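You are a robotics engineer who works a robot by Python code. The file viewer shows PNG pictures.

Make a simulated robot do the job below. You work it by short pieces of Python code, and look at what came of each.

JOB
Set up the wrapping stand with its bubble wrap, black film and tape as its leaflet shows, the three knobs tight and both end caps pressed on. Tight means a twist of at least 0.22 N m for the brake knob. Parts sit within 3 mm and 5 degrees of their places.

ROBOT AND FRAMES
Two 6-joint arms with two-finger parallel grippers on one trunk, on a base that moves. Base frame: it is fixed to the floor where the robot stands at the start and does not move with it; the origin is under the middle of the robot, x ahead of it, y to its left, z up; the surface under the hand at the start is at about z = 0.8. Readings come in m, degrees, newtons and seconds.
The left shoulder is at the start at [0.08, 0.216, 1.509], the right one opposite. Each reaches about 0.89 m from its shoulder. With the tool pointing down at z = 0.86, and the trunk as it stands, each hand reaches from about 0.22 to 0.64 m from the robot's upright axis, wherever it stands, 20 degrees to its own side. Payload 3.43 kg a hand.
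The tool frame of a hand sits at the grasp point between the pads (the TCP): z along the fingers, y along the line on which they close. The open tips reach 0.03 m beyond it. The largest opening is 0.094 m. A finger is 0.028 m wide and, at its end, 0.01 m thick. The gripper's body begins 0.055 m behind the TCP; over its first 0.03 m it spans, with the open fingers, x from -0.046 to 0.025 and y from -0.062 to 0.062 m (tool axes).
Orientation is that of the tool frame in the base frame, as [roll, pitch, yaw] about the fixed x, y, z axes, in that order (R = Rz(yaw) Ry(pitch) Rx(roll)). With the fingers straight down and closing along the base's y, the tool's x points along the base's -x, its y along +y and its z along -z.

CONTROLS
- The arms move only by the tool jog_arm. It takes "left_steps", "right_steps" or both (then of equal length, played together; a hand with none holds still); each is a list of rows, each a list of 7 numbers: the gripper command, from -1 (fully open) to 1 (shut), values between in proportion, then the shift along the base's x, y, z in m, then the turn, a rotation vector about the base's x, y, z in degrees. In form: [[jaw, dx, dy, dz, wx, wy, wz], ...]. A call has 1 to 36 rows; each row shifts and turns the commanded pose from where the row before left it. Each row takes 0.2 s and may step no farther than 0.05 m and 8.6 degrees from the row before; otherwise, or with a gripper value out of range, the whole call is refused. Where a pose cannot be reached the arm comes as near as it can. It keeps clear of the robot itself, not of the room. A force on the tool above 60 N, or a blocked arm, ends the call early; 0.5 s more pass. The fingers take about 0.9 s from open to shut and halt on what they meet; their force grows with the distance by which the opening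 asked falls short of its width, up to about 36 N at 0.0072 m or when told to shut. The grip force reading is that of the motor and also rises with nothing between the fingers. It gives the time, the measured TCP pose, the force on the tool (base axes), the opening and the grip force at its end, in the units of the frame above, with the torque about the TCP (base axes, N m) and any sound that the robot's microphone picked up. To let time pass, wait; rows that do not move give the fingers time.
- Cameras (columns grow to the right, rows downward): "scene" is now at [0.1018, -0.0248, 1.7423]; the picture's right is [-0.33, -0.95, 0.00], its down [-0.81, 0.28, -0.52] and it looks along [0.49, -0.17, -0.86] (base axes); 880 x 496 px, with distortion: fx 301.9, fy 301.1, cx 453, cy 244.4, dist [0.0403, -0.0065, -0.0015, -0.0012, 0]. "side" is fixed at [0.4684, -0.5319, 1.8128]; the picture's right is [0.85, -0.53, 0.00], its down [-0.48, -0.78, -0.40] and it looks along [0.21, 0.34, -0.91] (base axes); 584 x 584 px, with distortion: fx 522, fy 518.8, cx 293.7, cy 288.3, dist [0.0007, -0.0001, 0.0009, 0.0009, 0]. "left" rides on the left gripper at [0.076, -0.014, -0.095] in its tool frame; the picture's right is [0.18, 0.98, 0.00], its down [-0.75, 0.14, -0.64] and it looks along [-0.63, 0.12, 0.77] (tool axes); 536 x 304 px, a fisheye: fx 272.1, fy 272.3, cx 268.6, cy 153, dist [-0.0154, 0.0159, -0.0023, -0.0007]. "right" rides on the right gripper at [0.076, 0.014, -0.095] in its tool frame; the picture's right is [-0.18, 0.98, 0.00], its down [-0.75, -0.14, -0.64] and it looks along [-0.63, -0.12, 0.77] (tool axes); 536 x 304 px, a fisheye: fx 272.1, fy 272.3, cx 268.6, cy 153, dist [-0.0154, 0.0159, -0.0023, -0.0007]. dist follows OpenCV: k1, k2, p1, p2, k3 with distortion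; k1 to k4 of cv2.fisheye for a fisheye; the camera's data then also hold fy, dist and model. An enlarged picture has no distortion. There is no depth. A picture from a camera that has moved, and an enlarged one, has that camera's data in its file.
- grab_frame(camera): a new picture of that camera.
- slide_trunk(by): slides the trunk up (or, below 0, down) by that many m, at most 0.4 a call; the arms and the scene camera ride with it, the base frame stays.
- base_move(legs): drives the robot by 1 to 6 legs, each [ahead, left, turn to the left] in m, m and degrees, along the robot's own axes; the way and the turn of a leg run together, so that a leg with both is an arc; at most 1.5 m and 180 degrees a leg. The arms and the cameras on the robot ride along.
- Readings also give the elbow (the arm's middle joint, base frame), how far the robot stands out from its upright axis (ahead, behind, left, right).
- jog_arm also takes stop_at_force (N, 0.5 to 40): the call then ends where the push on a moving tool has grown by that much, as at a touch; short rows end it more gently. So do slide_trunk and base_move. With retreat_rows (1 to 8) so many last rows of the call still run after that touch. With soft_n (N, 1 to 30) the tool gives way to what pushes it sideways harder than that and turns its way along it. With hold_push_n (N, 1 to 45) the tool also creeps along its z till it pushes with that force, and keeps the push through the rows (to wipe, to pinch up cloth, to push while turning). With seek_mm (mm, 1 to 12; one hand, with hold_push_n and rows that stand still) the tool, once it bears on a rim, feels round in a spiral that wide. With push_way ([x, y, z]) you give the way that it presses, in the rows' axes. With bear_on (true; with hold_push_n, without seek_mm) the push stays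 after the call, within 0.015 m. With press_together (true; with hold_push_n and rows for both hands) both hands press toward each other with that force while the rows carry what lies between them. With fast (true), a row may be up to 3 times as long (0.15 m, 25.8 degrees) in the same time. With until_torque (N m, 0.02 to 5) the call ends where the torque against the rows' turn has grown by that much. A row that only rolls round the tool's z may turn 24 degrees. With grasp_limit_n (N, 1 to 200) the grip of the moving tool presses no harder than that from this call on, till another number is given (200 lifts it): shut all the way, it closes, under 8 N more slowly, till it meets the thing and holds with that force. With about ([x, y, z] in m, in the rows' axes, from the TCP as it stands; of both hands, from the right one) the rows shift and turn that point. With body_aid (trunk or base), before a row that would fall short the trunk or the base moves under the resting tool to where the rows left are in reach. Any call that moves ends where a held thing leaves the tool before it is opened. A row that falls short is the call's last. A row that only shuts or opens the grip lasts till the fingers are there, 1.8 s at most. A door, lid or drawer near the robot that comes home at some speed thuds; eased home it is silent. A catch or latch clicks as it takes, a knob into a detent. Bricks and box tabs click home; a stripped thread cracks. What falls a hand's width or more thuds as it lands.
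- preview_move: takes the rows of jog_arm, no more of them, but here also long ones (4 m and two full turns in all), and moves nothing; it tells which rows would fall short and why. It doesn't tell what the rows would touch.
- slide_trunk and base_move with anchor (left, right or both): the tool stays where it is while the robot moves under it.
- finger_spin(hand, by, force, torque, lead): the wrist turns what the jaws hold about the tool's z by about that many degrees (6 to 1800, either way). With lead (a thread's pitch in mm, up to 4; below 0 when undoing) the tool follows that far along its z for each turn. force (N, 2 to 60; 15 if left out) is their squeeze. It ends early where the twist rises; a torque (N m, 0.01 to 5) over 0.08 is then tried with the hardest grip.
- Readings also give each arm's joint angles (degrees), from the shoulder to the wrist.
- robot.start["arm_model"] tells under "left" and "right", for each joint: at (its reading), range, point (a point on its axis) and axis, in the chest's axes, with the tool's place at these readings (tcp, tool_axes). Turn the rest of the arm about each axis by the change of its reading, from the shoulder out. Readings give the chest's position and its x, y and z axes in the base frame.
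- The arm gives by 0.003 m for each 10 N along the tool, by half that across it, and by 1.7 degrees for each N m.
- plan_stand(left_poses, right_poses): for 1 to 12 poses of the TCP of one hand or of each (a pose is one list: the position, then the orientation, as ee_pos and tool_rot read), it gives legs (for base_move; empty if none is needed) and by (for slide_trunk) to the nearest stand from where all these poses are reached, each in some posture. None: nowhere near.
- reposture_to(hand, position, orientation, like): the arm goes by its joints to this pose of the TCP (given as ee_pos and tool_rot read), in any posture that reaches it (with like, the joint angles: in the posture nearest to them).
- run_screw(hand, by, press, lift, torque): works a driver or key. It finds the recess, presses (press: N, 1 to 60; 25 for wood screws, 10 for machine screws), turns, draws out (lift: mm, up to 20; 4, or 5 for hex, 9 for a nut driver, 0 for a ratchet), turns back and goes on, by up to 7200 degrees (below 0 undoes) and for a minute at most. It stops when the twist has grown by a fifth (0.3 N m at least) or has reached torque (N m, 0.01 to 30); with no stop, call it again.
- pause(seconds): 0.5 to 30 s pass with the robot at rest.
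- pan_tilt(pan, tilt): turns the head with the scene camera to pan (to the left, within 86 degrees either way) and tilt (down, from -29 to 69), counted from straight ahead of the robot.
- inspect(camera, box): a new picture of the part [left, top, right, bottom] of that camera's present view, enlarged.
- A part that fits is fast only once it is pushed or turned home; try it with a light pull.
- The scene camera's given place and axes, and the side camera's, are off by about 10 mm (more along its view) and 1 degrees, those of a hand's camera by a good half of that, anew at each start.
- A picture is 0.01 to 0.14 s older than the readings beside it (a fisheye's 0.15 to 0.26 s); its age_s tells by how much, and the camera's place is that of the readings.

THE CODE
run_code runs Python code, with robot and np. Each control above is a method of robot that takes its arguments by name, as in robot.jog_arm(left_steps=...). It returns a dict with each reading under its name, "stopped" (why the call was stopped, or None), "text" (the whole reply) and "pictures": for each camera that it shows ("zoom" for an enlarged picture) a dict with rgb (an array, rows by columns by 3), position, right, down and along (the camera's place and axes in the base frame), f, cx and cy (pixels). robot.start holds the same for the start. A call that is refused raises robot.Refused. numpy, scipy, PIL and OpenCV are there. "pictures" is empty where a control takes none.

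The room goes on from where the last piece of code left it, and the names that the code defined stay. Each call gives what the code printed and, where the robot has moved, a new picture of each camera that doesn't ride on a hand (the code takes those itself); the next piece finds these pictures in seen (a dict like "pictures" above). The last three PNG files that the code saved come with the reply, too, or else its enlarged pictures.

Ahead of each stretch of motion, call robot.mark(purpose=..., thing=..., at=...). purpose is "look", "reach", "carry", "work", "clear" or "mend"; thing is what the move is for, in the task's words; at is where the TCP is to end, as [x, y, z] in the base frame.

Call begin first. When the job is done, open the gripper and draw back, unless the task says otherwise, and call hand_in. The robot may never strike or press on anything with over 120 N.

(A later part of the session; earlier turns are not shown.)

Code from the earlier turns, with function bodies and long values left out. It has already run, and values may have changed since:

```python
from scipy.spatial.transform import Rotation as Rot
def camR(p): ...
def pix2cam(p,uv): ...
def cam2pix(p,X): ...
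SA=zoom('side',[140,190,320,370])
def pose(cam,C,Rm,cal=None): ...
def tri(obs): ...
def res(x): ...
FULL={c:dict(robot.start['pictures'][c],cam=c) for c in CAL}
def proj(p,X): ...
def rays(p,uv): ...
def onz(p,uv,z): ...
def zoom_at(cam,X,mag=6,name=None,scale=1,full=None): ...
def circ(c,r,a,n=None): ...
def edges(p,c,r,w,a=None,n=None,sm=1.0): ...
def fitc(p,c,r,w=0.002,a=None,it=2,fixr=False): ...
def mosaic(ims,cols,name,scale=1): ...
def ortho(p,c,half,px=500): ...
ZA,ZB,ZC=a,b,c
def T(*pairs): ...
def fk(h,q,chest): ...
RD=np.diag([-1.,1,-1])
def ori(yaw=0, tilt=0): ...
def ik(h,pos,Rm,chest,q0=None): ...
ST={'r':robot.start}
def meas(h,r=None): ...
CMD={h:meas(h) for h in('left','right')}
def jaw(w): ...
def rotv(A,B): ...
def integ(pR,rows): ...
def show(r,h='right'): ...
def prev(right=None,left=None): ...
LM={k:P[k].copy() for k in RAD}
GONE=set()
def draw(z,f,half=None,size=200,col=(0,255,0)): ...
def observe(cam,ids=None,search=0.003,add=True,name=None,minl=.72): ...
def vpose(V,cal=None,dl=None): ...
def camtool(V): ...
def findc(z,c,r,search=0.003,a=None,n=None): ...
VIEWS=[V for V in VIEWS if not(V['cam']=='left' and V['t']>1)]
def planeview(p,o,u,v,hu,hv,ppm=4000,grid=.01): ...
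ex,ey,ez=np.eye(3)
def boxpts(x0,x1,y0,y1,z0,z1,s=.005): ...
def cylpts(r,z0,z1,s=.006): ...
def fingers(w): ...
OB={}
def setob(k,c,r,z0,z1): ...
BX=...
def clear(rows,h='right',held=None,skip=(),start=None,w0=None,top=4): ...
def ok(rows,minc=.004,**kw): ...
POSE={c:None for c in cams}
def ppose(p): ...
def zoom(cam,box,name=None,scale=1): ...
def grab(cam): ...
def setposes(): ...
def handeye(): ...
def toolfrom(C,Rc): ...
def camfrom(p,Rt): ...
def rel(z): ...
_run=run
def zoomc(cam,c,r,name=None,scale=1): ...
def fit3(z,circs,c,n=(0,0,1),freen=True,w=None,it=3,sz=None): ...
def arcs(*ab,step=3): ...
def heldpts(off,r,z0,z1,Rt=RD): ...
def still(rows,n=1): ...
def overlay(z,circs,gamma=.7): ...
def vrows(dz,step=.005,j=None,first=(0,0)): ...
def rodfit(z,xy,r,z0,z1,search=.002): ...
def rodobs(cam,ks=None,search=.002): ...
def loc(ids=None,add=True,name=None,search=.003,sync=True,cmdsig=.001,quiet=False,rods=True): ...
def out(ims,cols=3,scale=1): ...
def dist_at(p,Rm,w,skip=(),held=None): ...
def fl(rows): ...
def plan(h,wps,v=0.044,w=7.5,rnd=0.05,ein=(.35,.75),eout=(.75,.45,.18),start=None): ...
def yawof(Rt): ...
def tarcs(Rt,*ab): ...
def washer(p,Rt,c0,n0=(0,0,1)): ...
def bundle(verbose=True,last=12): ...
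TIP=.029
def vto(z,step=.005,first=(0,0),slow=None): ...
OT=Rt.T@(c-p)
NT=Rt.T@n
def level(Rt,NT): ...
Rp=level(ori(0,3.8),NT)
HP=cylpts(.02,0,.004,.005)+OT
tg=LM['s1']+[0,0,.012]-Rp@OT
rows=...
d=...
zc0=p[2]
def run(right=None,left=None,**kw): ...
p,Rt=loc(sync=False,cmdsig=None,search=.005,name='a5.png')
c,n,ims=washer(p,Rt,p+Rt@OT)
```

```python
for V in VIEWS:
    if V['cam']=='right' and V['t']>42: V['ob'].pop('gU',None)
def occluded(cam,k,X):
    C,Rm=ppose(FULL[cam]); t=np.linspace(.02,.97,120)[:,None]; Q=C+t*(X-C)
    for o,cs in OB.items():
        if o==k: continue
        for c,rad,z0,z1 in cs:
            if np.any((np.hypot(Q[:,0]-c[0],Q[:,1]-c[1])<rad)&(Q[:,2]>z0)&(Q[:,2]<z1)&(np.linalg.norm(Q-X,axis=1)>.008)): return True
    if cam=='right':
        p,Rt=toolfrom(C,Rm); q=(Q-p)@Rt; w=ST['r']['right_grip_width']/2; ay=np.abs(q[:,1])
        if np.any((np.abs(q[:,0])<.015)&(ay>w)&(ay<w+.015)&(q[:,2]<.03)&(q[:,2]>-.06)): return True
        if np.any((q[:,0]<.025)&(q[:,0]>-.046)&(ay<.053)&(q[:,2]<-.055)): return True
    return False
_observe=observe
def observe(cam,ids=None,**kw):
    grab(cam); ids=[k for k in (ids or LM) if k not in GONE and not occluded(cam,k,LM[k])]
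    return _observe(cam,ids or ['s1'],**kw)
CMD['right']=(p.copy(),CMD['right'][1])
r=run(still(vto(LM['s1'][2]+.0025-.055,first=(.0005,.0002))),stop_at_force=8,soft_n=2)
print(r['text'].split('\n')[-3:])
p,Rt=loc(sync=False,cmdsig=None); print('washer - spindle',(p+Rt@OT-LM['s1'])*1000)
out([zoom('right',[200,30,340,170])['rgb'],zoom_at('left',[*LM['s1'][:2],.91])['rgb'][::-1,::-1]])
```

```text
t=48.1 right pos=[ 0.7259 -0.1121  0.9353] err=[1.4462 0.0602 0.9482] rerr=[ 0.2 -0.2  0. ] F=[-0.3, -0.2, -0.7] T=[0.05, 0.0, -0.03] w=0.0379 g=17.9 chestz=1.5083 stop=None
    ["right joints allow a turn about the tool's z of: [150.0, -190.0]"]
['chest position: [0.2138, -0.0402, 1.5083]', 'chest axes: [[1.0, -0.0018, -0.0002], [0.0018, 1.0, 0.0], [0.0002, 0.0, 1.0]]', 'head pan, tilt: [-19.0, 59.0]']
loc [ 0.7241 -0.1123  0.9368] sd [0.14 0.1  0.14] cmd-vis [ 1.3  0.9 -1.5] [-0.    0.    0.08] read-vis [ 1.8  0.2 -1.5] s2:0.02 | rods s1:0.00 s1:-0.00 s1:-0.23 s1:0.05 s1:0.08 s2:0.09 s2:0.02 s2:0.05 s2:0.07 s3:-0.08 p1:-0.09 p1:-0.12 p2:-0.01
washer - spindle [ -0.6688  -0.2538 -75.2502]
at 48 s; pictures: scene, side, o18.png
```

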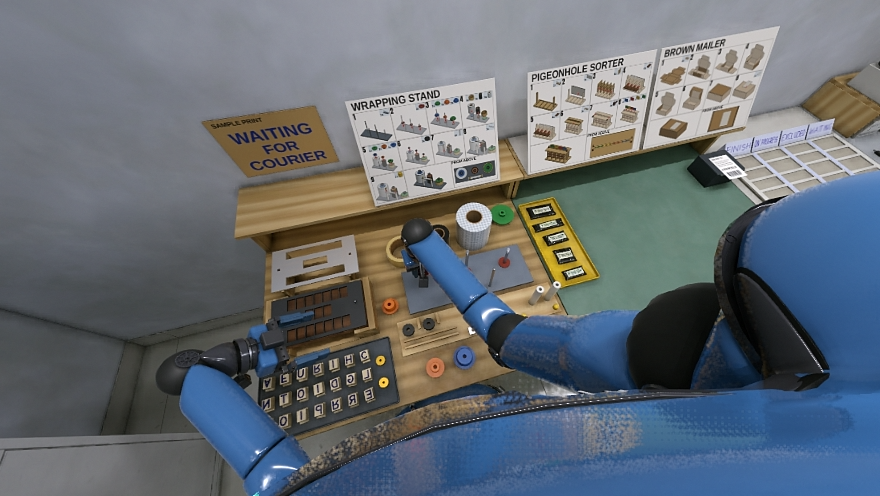

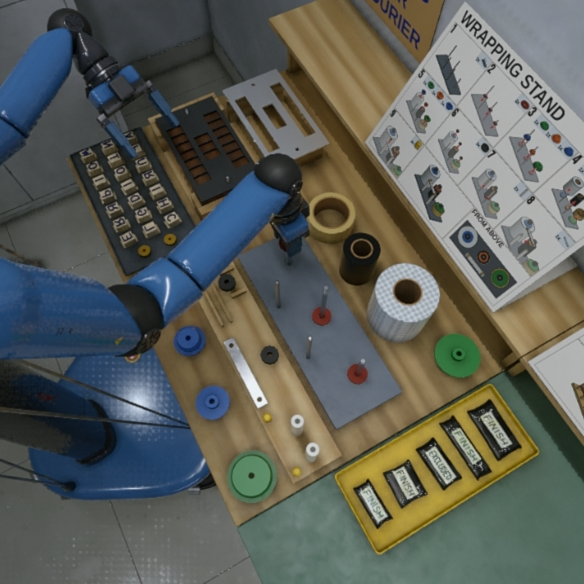

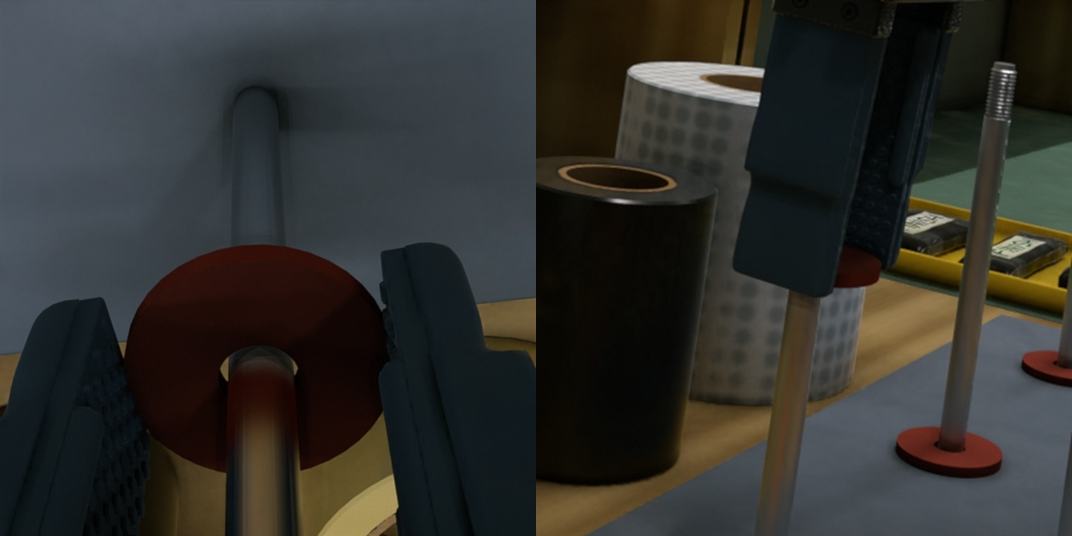

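```python
def sideview(cam,c,hu,hv,ppm=8000,grid=.005,z=None):
    z=z or zoomc(cam,c,max(hu,hv)); C,_=ppose(z); h=np.array([c[0]-C[0],c[1]-C[1],0]); h/=np.linalg.norm(h); u=np.array([h[1],-h[0],0])
    return planeview(z,np.array(c),u,-ez,hu,hv,ppm,grid)
out([sideview('left',LM[k]-[0,0,.015],.05,.03) for k in('bL','bU','gL','oU')],2)
for k,rs in dict(bL=[(.021,0),(.031,-.018)],gL=[(.034,0),(.044,-.018)],oL=[(.015,0),(.025,-.018)],bU=[(.012,0),(.031,-.01)],oU=[(.012,0),(.025,-.01)],gU=[(.012,0),(.044,-.01)]).items():
    zz=[]
    for cam in('side','scene'):
        grab(cam); zz.append(zoomc(cam,LM[k],.045))
    for r_,dz in rs:
        o=[]
        for z in zz:
            f=findc(z,LM[k]+[0,0,dz],r_,0); o.append(f"d={f['r']*2000:.1f} off={((f['c']-LM[k])[:2]*1000).round(1)} inl={f['inl']:.2f}")
        print(k,r_,dz,o)
```

```text
bL 0.021 0 ['d=41.9 off=[-0. -0.] inl=0.89', 'd=41.9 off=[-0.8  0.4] inl=1.00']
bL 0.031 -0.018 ['d=64.1 off=[-0.   0.7] inl=1.00', 'd=64.0 off=[-0.5  0.2] inl=1.00']
gL 0.034 0 ['d=67.9 off=[ 0.  -0.1] inl=1.00', 'd=68.2 off=[-0.3 -0.6] inl=0.21']
Traceback (most recent call last):
  File "code42", line 13, in <module>
    f=findc(z,LM[k]+[0,0,dz],r_,0); o.append(f"d={f['r']*2000:.1f} off={((f['c']-LM[k])[:2]*1000).round(1)} inl={f['inl']:.2f}")
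                                                  ~^^^^^
TypeError: 'NoneType' object is not subscriptable
at 48 s; pictures: o19.png
```

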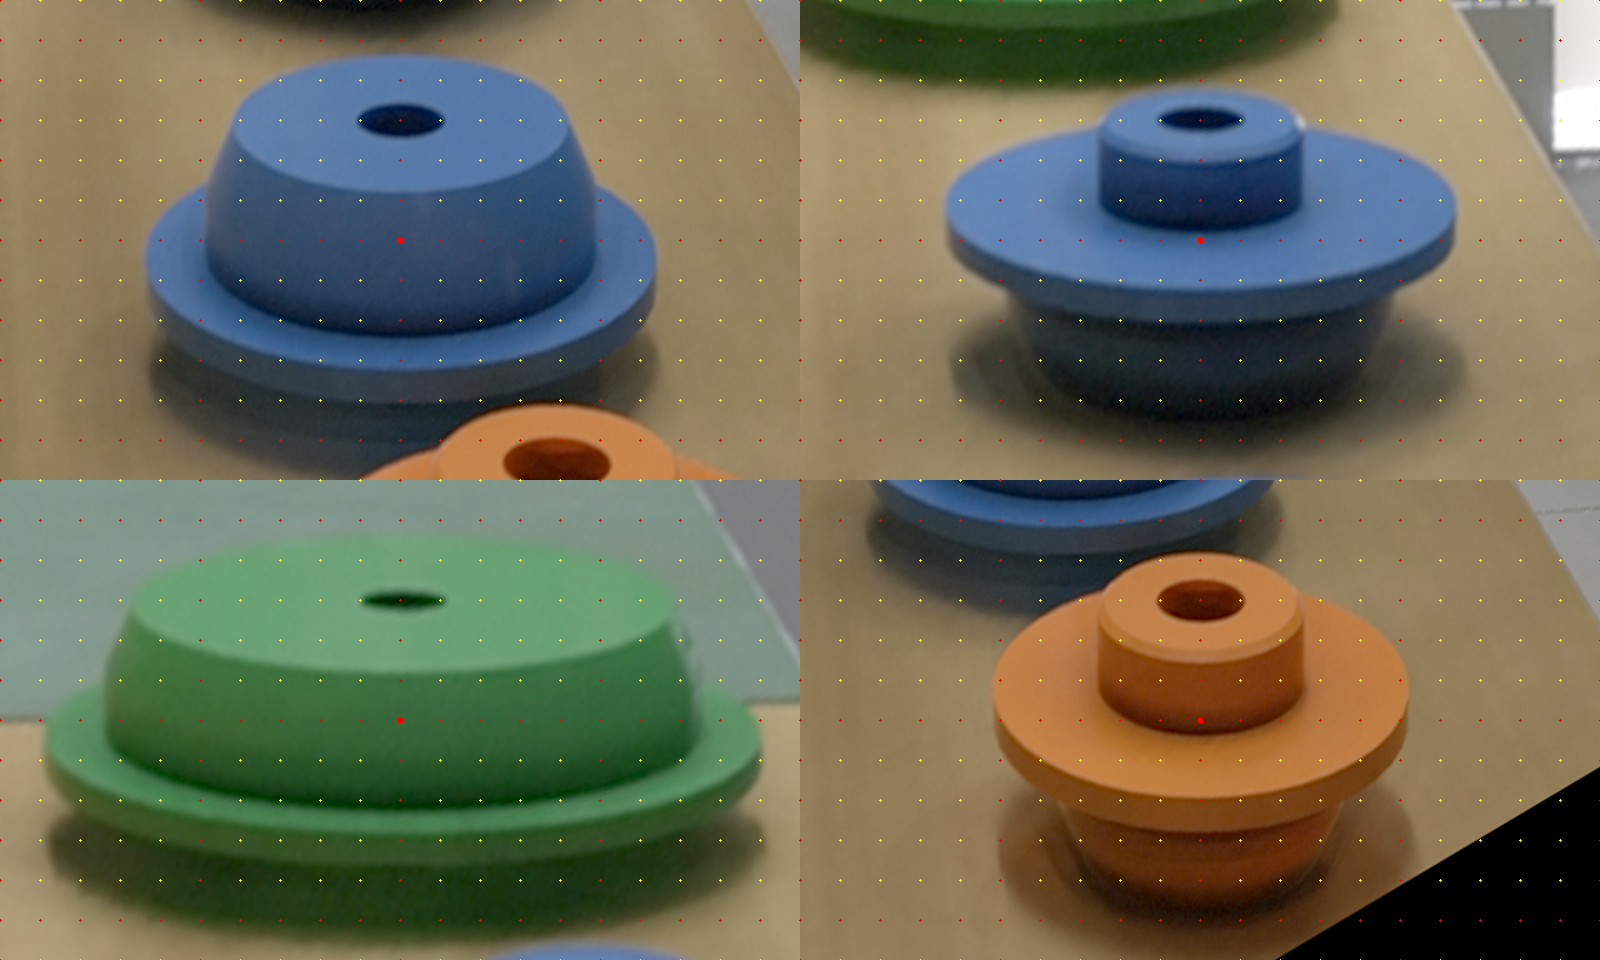

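```python
SA['pose']=POSE['side']; ZC['pose']=POSE['side']
b0=onz(SA,[(428/2,250/2),(860/2,55/2)],.8006); print(b0)
for zt in(.85,.86,.87,.88): print(zt,onz(SA,[(398/2,160/2)],zt))
ZT=.8006; ZP=.8126; ZTR=.8066
BX['jig']=(b0[0]*[1,1,0],(-.005,.32),(-.003,.3),(.8,.89))
BX['plate']=(np.array([.7204,-.2513,0]),(-.087,.062),(-.212,.212),(.8,ZP))
for k,r_ in dict(bL=.032,bU=.032,oL=.026,oU=.026,gL=.045,gU=.045).items(): OB[k]=[(LM[k][:2].copy(),r_,ZT,.8306)]
for k in('s1','s2','s3'): OB[k]=[(LM[k][:2].copy(),.005,ZT,LM[k][2])]
for k in('p1','p2'): OB[k]=[(LM[k][:2].copy(),.004,ZT,LM[k][2])]
for k in('r1','r2'): OB[k]=[(LM[k][:2].copy(),.011,ZT,LM[k][2])]
for k,r_ in dict(tape=.052,film=.0375,bub=.06).items(): OB[k]=[(LM[k][:2].copy(),r_,ZT,LM[k][2])]
G=LM['oL']+[0,0,-.021+TIP]
for yaw in(0,20,40,60): print(yaw,dist_at(G,ori(yaw),.064,skip=('oL',)))
```

```text
[[0.6203 0.0665 0.8006]
 [0.789  0.0553 0.8006]]
0.85 [[0.6209 0.0731 0.85  ]]
0.86 [[0.6193 0.0668 0.86  ]]
0.87 [[0.6178 0.0605 0.87  ]]
0.88 [[0.6162 0.0543 0.88  ]]
0 [('jig', np.float64(-5.5)), ('plate', np.float64(7.7)), ('rail4', np.float64(54.5))]
20 [('jig', np.float64(-6.6)), ('plate', np.float64(6.4)), ('rail4', np.float64(68.4))]
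40 [('jig', np.float64(-1.6)), ('plate', np.float64(10.7)), ('k1', np.float64(61.1))]
60 [('jig', np.float64(3.6)), ('plate', np.float64(19.9)), ('k1', np.float64(46.9))]
at 48 s; pictures: none, as the robot has not moved
```

```python
BX['jig']=(b0[0]*[1,1,0],(-.005,.32),(-.001,.3),(.8,.862)); BX['jig2']=(b0[0]*[1,1,0],(-.005,.32),(.008,.3),(.8,.885))
G=LM['oL']+[0,-.001,-.015+TIP]
print(dist_at(G,RD,.046,skip=('oL',)))
CMD['right']=(p-[0,0,.0005],Rt); pc=p; j=jaw(.046)
rows=still(plan('right',[([pc[0],pc[1],1.04],None,j),([G[0],G[1],1.02],RD),(G+[0,0,.02],RD)],rnd=[.035,.05]),2)
if ok(rows,w0=.046):
    robot.mark(purpose='clear',thing='washer',at=[pc[0],pc[1],1.03])
    run([[j,0.,0,0,0,0,0]])
    robot.mark(purpose='reach',thing='orange lower cone',at=G.tolist())
    run(rows)
    p,Rt=loc(sync=False); print('to go',(G-p)*1000)
    out([FULL['right']['rgb'],zoom_at('side',[.72,-.15,.82],4)['rgb']])
```

```text
[('jig', np.float64(6.5)), ('jig2', np.float64(14.7)), ('plate', np.float64(15.8))]
13 rows; clearance mm: [('oL', 4, 11), ('jig', 7, 11), ('s1', 10, 0), ('jig2', 15, 9)]
preview: every row is in reach
at 48 s; pictures: scene, side
```

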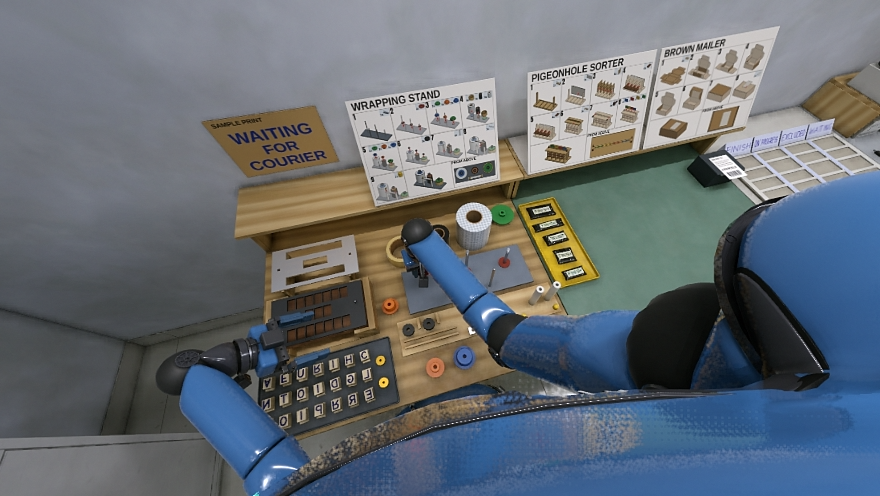

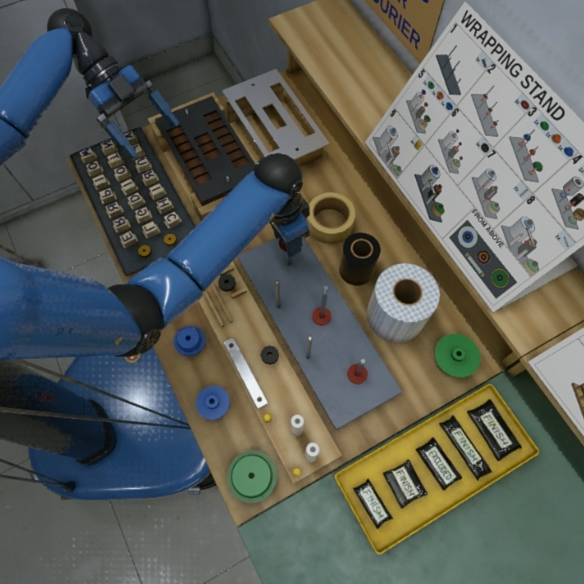

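```python
G=LM['oL']+[0,-.0005,-.014+TIP]
rows=still(plan('right',[([pc[0],pc[1],1.04],None,j),([G[0],G[1],1.02],RD),(G+[0,0,.025],RD),(G,RD,None,.014)],rnd=[.035,.05,0]),2)
if ok(rows,w0=.046,skip=('oL',)):
    robot.mark(purpose='clear',thing='washer',at=[pc[0],pc[1],1.03])
    run([[j,0.,0,0,0,0,0]])
    robot.mark(purpose='reach',thing='orange lower cone',at=G.tolist())
    run(rows)
    p,Rt=loc(sync=False); print('to go',(G-p)*1000)
    out([FULL['right']['rgb'],zoom_at('side',[.72,-.15,.82],4)['rgb']])
```

```text
15 rows; clearance mm: [('jig', 6, 10), ('s1', 9, 0), ('jig2', 15, 9), ('plate', 16, 13)]
preview: every row is in reach
t=48.9 right pos=[ 0.7259 -0.112   0.9351] err=[ 1.8147  0.2956 -1.1779] rerr=[-0.   0.   0.1] F=[0.0, 0.1, 1.3] T=[0.02, -0.01, -0.01] w=0.046 g=0.0 chestz=1.5083 stop=None
    ["right joints allow a turn about the tool's z of: [150.0, -190.0]"]
t=52.0 right pos=[0.6886 0.0146 0.8453] err=[-0.0847  0.1228 -0.2542] rerr=[-0.3 -0.1 -0. ] F=[-0.1, -0.5, -0.4] T=[0.01, 0.02, 0.02] w=0.046 g=0.0 chestz=1.5083 stop=None
    ["right joints allow a turn about the tool's z of: [130.0, -200.0]"]
loc [0.688  0.0152 0.8438] sd [0.29 0.11 0.41] cmd-vis [ 0.7 -0.7  1.7] [0.15 0.06 0.04] read-vis [ 0.6 -0.6  1.5] oL:0.02 | rods s1:0.06
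to go [ 0.653  -0.6757  1.725 ]
at 52 s; pictures: scene, side, o20.png
```

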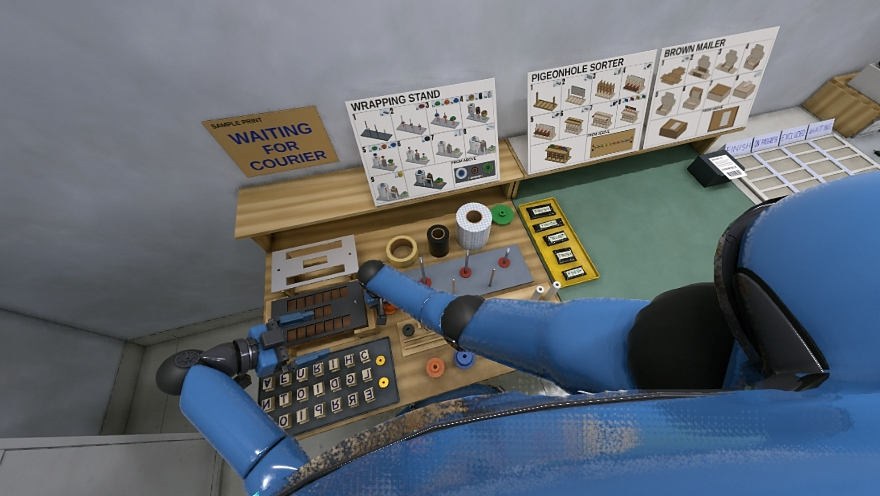

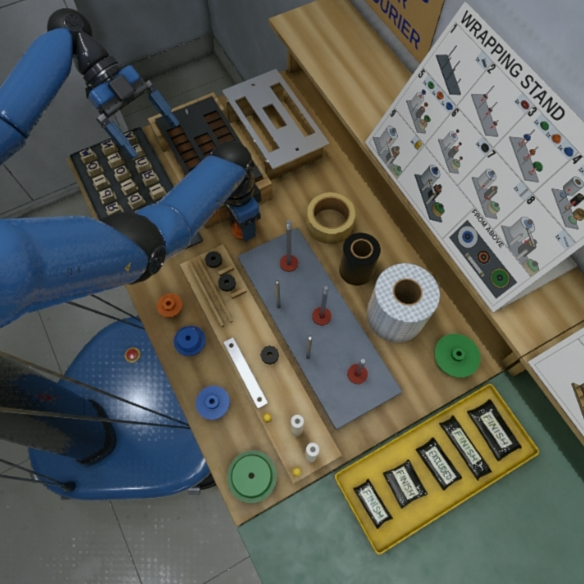

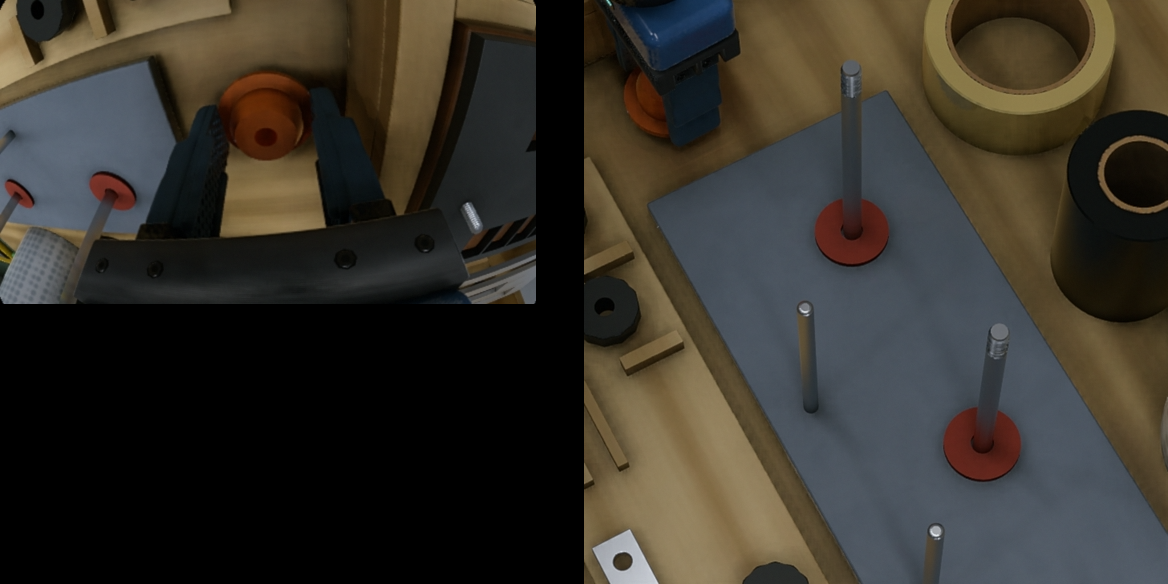

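```python
CONE=dict(oL=(.015,.026),bL=(.021,.032),gL=(.034,.045))
def lowcone(k,p,Rt,c0,n0=(0,0,1)):
    rt,rf=CONE[k]; z=zoomc('right',c0-[0,0,.008],rf+.006)
    return fit3(z,[(rt,0,tarcs(Rt,(-55,55),(125,235))),(.0055,0,None),(rf,-.016,tarcs(Rt,(140,220)))],c0,n=n0,w=.0012)
def conepts(k,OT): return np.vstack([cylpts(CONE[k][0]+.003,0,.016,.005),cylpts(CONE[k][1],.016,.02,.005),cylpts(.013,.02,.03,.005)])+OT
run([[1,0.,0,0,0,0,0]],grasp_limit_n=22)
k='oL'; GONE.add(k); OB.pop(k)
p,Rt=loc(sync=False); POSE['right']=camfrom(p,Rt)
c,n,ims=lowcone(k,p,Rt,np.array([LM[k][0],p[1]+.0003,LM[k][2]])); OT=Rt.T@(c-p); NT=Rt.T@n; print('in tool',OT*1000,NT)
out(ims)
```

```text
t=53.0 right pos=[0.6898 0.0143 0.8436] err=[ 1.1153 -0.1772 -1.9542] rerr=[-0.3 -0.1 -0. ] F=[-0.6, -0.1, -0.3] T=[0.0, -0.01, -0.02] w=0.0363 g=20.1 chestz=1.5083 stop=None
    ["right joints allow a turn about the tool's z of: [130.0, -200.0]"]
loc [0.6883 0.014  0.8443] sd [0.49 0.56 0.8 ] cmd-vis [0.4 0.5 1.3] [0.23 0.03 0.08] read-vis [ 1.5  0.3 -0.7]  | rods s1:-0.03
fit c [0.6876 0.0146 0.8334] tilt xy deg [2.05 0.24] inl [0.75, 0.94, 0.18]
in tool [ 0.6801  0.6251 10.8864] [-0.0363  0.0002 -0.9993]
at 53 s; pictures: scene, side, o21.png
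```

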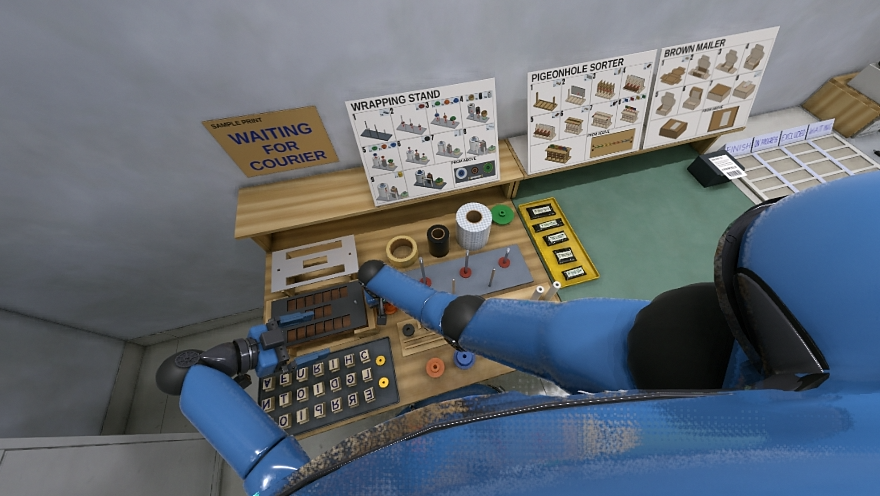

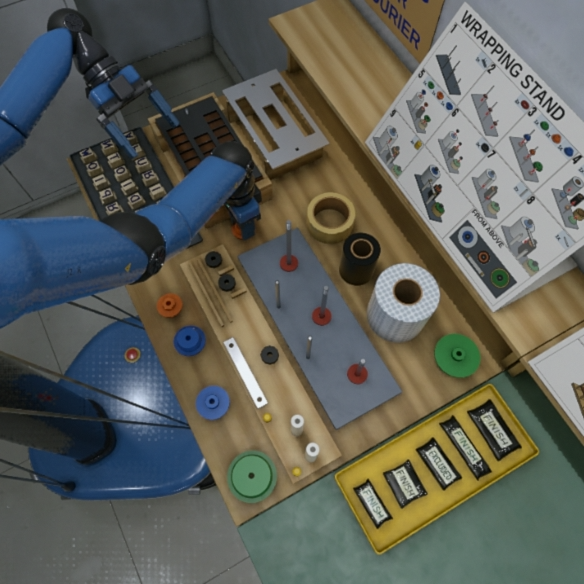

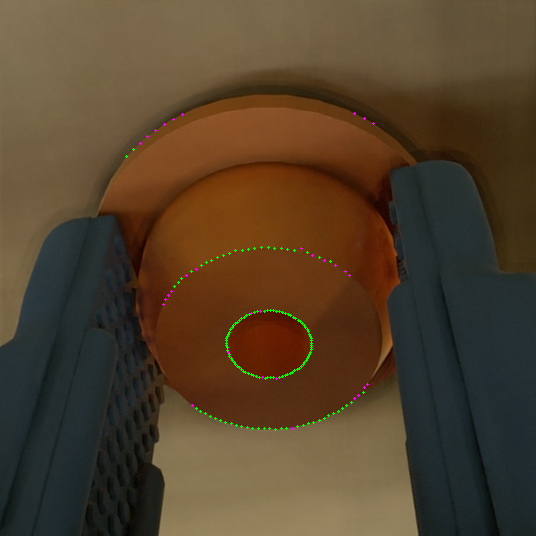

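```python
z=zoomc('right',c-[0,0,.008],.032)
f0=findc(z,[c[0],c[1],.8306],.0055,.003); print(f0['c'],f0['r'],f0['inl'])
cc=f0['c']
def radial(z,cc,dz,r0,w,a):
    e,g=edges(z,cc+[0,0,dz],r0,w,a); X=onz(z,e,cc[2]+dz); return np.round(np.percentile(np.hypot(*(X-cc)[:,:2].T)*1000,[20,50,80]),2)
print('top far',radial(z,cc,0,.015,.001,arcs((-40,40))),'top near',radial(z,cc,0,.015,.001,arcs((140,220))))
print('base',radial(z,cc,-.016,.0187,.0015,arcs((140,220))),'flange top',radial(z,cc,-.016,.026,.0008,arcs((150,210))),'flange bottom',radial(z,cc,-.02,.026,.001,arcs((150,210))))
out([overlay(z,[(cc,.015),(cc-[0,0,.016],.0187),(cc-[0,0,.016],.026),(cc-[0,0,.02],.026)])],1,1.6)
```

```text
[0.6889 0.0143 0.8316] 0.005558987027294535 0.9888888888888889
top far [14.87 14.9  14.93] top near [14.83 14.9  14.93]
base [17.9  18.4  18.45] flange top [25.81 25.84 25.87] flange bottom [25.8  25.83 25.87]
at 53 s; pictures: o22.png
```

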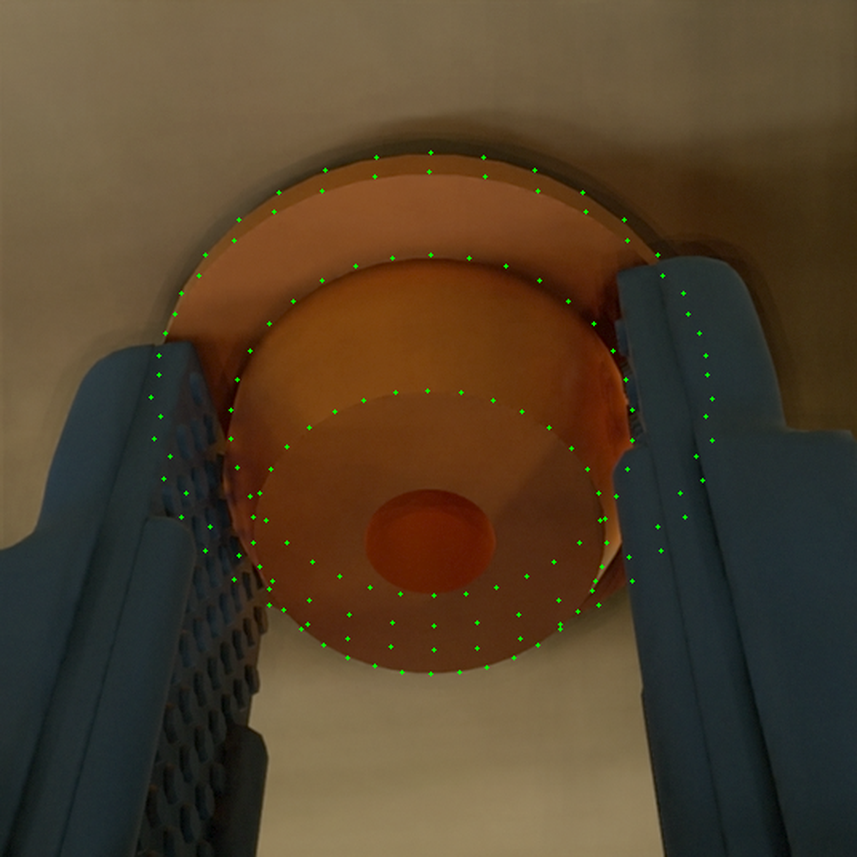

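```python
def holeinit(z,c0,r=.0055,search=.003):
    f=findc(z,c0,r,search); C,_=ppose(z); return C+(f['c']-C)*((c0[2]-C[2])/(f['c'][2]-C[2]))
def lowcone(k,p,Rt,c0,n0=(0,0,1)):
    rt,rf=CONE[k]; z=zoomc('right',c0-[0,0,.008],rf+.006); c0=holeinit(z,c0)
    return fit3(z,[(rt,0,tarcs(Rt,(-55,55),(125,235))),(.0055,0,None),(rf,-.016,tarcs(Rt,(145,215))),(rf,-.020,tarcs(Rt,(145,215)))],c0,n=n0,w=.0006,it=4)
c,n,ims=lowcone(k,p,Rt,np.array([c[0],c[1],.8306])); OT=Rt.T@(c-p); NT=Rt.T@n; print('in tool',OT*1000,NT)
CMD['right']=(np.array([.6883,.0147,.8445]),Rt)
Rp=level(RD,NT); HP=conepts(k,OT); S=LM['s2']
tg=S+[0,0,.03+.008]-Rp@OT; pc=CMD['right'][0]
rows=still(plan('right',[([pc[0],pc[1],.97],None),([.675,-.11,tg[2]+.02],Rp),(tg+[0,0,.02],Rp),(tg,Rp,None,.012)],rnd=[.06,.06,.02]),2)
if ok(rows,held=HP,minc=.004,skip=('s2',)):
    robot.mark(purpose='carry',thing='orange lower cone',at=(S+[0,0,-.052]).tolist())
    run(rows)
    p,Rt=loc(sync=False)
    c,n,ims=lowcone(k,p,Rt,p+Rt@OT); d=S-(c-n*.03); print('offset tool',Rt.T@(c-p)*1000,'bottom to spindle',d*1000)
    out(ims+[FULL['right']['rgb'],zoom_at('left',S+[0,0,.02])['rgb'][::-1,::-1]])
```

```text
fit c [0.6893 0.0142 0.831 ] tilt xy deg [0.08 0.3 ] inl [0.92, 0.79, 1.0, 1.0]
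in tool [-0.9961  0.2813 13.2499] [-0.0019  0.0012 -1.    ]
15 rows; clearance mm: [('jig', 11, 0), ('s1', 16, 6), ('jig2', 19, 0), ('plate', 22, 0)]
preview: every row is in reach
t=56.1 right pos=[ 0.7209 -0.2512  1.0136] err=[1.4919 0.4293 0.3699] rerr=[ 0.1 -0.1  0.5] F=[0.7, 0.3, -0.5] T=[0.01, 0.02, 0.02] w=0.0363 g=20.2 chestz=1.5083 stop=None
    ["right joints allow a turn about the tool's z of: [170.0, -170.0]"]
loc [ 0.7193 -0.2509  1.013 ] sd [0.09 0.12 0.09] cmd-vis [ 0.1 -0.7  0.2] [-0.12  0.06 -0.44] read-vis [ 1.6 -0.3  0.6] gU:0.06 s1:0.01 s3:0.01 tape:0.17 | rods s1:0.01 s1:0.05 s1:0.03 s1:0.01 s1:-0.03 s2:0.09 s2:0.03 s2:0.04 s2:-0.00 s3:0.03 s3:-0.01
fit c [ 0.7204 -0.2506  0.9997] tilt xy deg [-0.12 -0.17] inl [0.92, 0.93, 1.0, 1.0]
offset tool [-1.0911  0.2845 13.2893] bottom to spindle [-0.0346 -0.8588 -7.7549]
at 56 s; pictures: scene, side, o23.png
```

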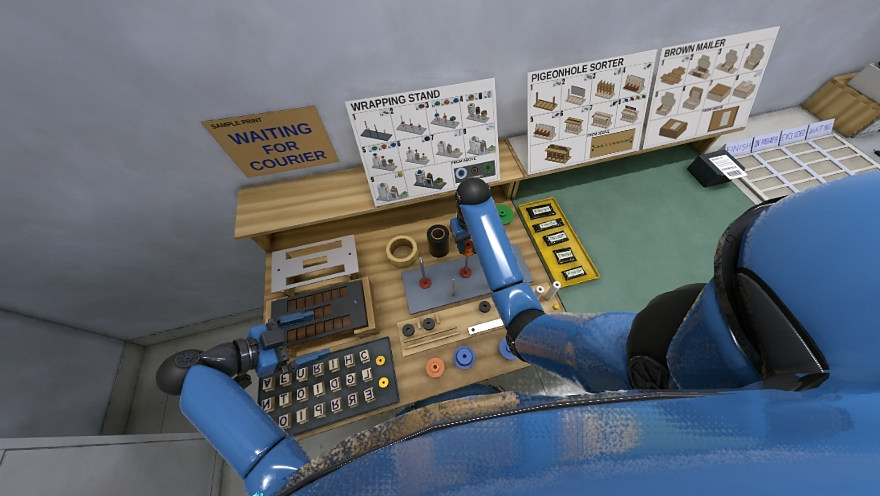

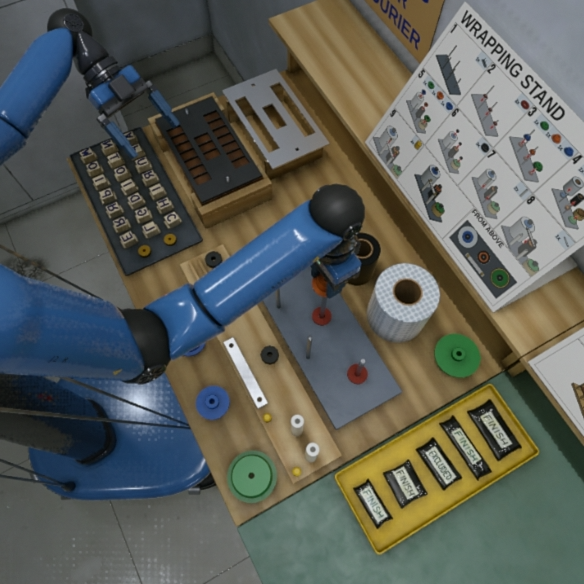

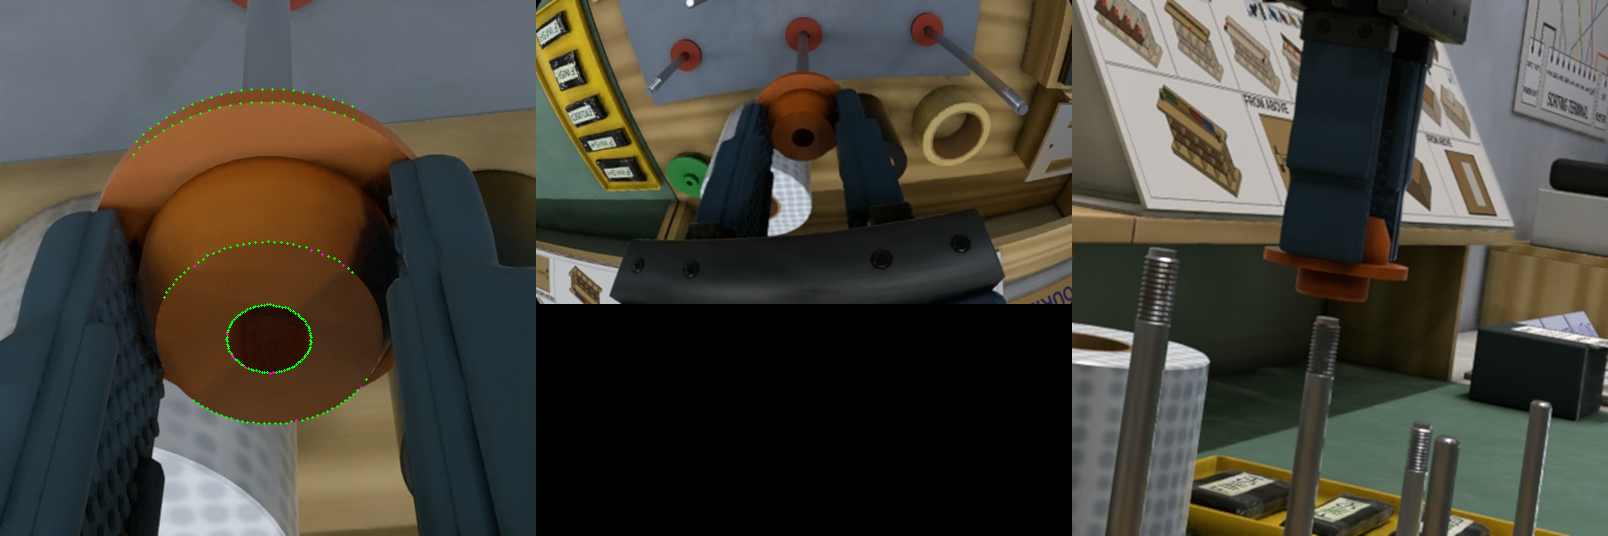

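```python
def thread(zend,d,gap,gain=.85,force=7,soft=2,step=.005):
    p=ST['vis'][0]; CMD['right']=(p.copy(),CMD['right'][1]); z0=p[2]
    rows=still(vto(zend,step,first=np.array(d[:2])*gain,slow=(z0-max(.002,gap-.003),z0-gap-.004)))
    Rk=CMD['right'][1]; want=integ(CMD['right'],rows)[-1][0]
    r=run(rows,stop_at_force=force,soft_n=soft)
    if not r['stopped']: CMD['right']=(want,Rk)
    return r
r=thread(S[2]+.0025-.055,d,.0078)
p,Rt=loc(sync=False,cmdsig=None); c,n,ims=lowcone(k,p,Rt,p+Rt@OT) if r['stopped'] else (p+Rt@OT,Rt@NT,[]); print('cone - spindle',(c-S)*1000)
out([zoom('right',[200,30,340,170])['rgb'],zoom_at('left',[*S[:2],.91])['rgb'][::-1,::-1]])
```

```text
t=61.1 right pos=[ 0.7198 -0.2532  0.9108] err=[ 0.5544 -1.5687  1.3175] rerr=[ 0.1 -0.1  0.5] F=[-1.1, 0.0, -0.9] T=[-0.01, -0.03, -0.01] w=0.0363 g=20.4 chestz=1.5083 stop=None
    ["right joints allow a turn about the tool's z of: [170.0, -170.0]"]
loc [ 0.7197 -0.2518  0.9119] sd [0.07 0.11 0.13] cmd-vis [-0.4  0.1 -2.4] [-0.12  0.06 -0.46] read-vis [ 0.1 -1.4 -1.1] s3:0.01 tape:0.07 | rods s1:0.01 s1:-0.02 s1:-0.04 s2:0.05 s2:0.02 s3:0.04 s3:0.06 p2:-0.10 p2:-0.06
cone - spindle [  0.278   -0.0925 -63.3212]
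at 61 s; pictures: scene, side, o24.png
```

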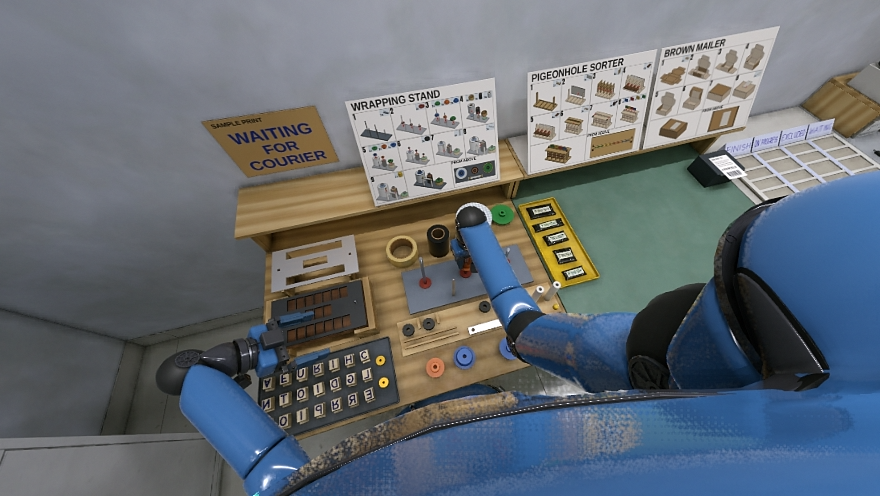

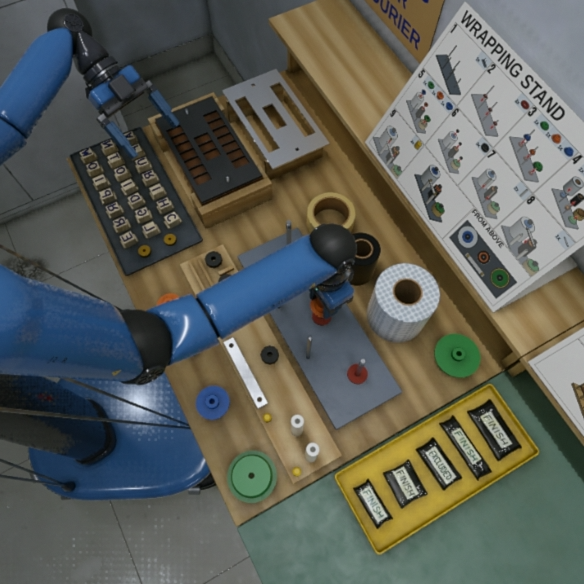

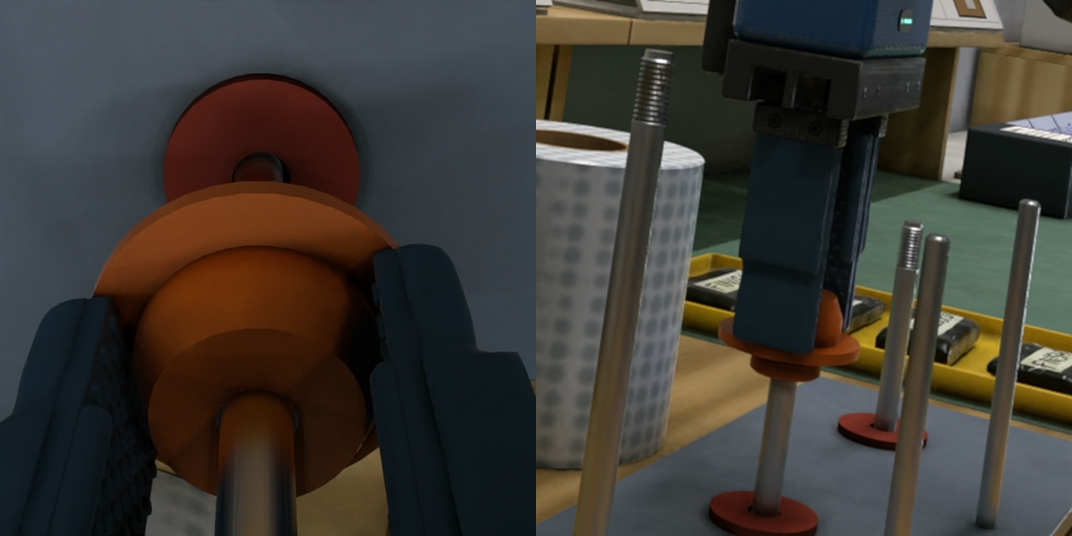

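```python
def leave(thing,wrel,zup,wps,G,nxt,rnd,skip=(),minc=.004,w1=None,nstill=2):
    pc,Rc=CMD['right']; j=jaw(wrel)
    rows=still(plan('right',[([pc[0],pc[1],zup],None,j)]+wps,rnd=rnd),nstill)
    w_=ST['r']['right_grip_width']; ST['r']['right_grip_width']=wrel; good=ok(rows,skip=skip,minc=minc); ST['r']['right_grip_width']=w_
    if not good: print('NOT MOVED'); return False
    robot.mark(purpose='clear',thing=thing,at=[float(pc[0]),float(pc[1]),float(zup)])
    run([[j,0.,0,0,0,0,0]])
    robot.mark(purpose='reach',thing=nxt,at=[float(x) for x in G])
    run(rows); return True
CMD['right']=(CMD['right'][0]+[.0002,0,.0008],Rt)
k='bL'; G=LM[k]+[0,-.0003,-.0135+TIP]; j=jaw(.060)
if leave('orange lower cone',.046,1.02,[([G[0],G[1],1.0],RD,j),(G+[0,0,.025],RD),(G,RD,None,.014)],G,'blue lower cone',[.04,.06,0],skip=(k,)):
    p,Rt=loc(sync=False); print('to go',(G-p)*1000)
    out([FULL['right']['rgb'],zoom_at('left',[.72,-.25,.84])['rgb'][::-1,::-1]])
```

```text
18 rows; clearance mm: [('s2', 8, 0), ('oU', 21, 14), ('bar', 42, 15), ('p1', 45, 5)]
preview: every row is in reach
t=61.9 right pos=[ 0.7196 -0.2526  0.9107] err=[ 0.1544 -0.9687  0.4175] rerr=[ 0. -0.  0.] F=[0.0, -0.7, -0.6] T=[0.0, -0.01, 0.0] w=0.046 g=0.1 chestz=1.5083 stop=None
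    ["right joints allow a turn about the tool's z of: [170.0, -170.0]"]
t=65.6 right pos=[ 0.4679 -0.1543  0.8467] err=[ 0.8934 -0.6942  0.6503] rerr=[-0.1 -0.1 -0. ] F=[0.7, 0.3, 0.7] T=[-0.06, 0.02, 0.01] w=0.0601 g=0.0 chestz=1.5083 stop=None
    ["right joints allow a turn about the tool's z of: [140.0, -200.0]"]
loc [ 0.4673 -0.1541  0.8453] sd [0.07 0.07 0.09] cmd-vis [-0.3  0.5  0.8] [0.08 0.01 0.03] read-vis [ 0.6 -0.2  1.4] bL:0.02 bU:0.05 oU:0.02 h2:0.06 | rods 
to go [-0.2629  0.498   0.7832]
at 66 s; pictures: scene, side, o25.png
```

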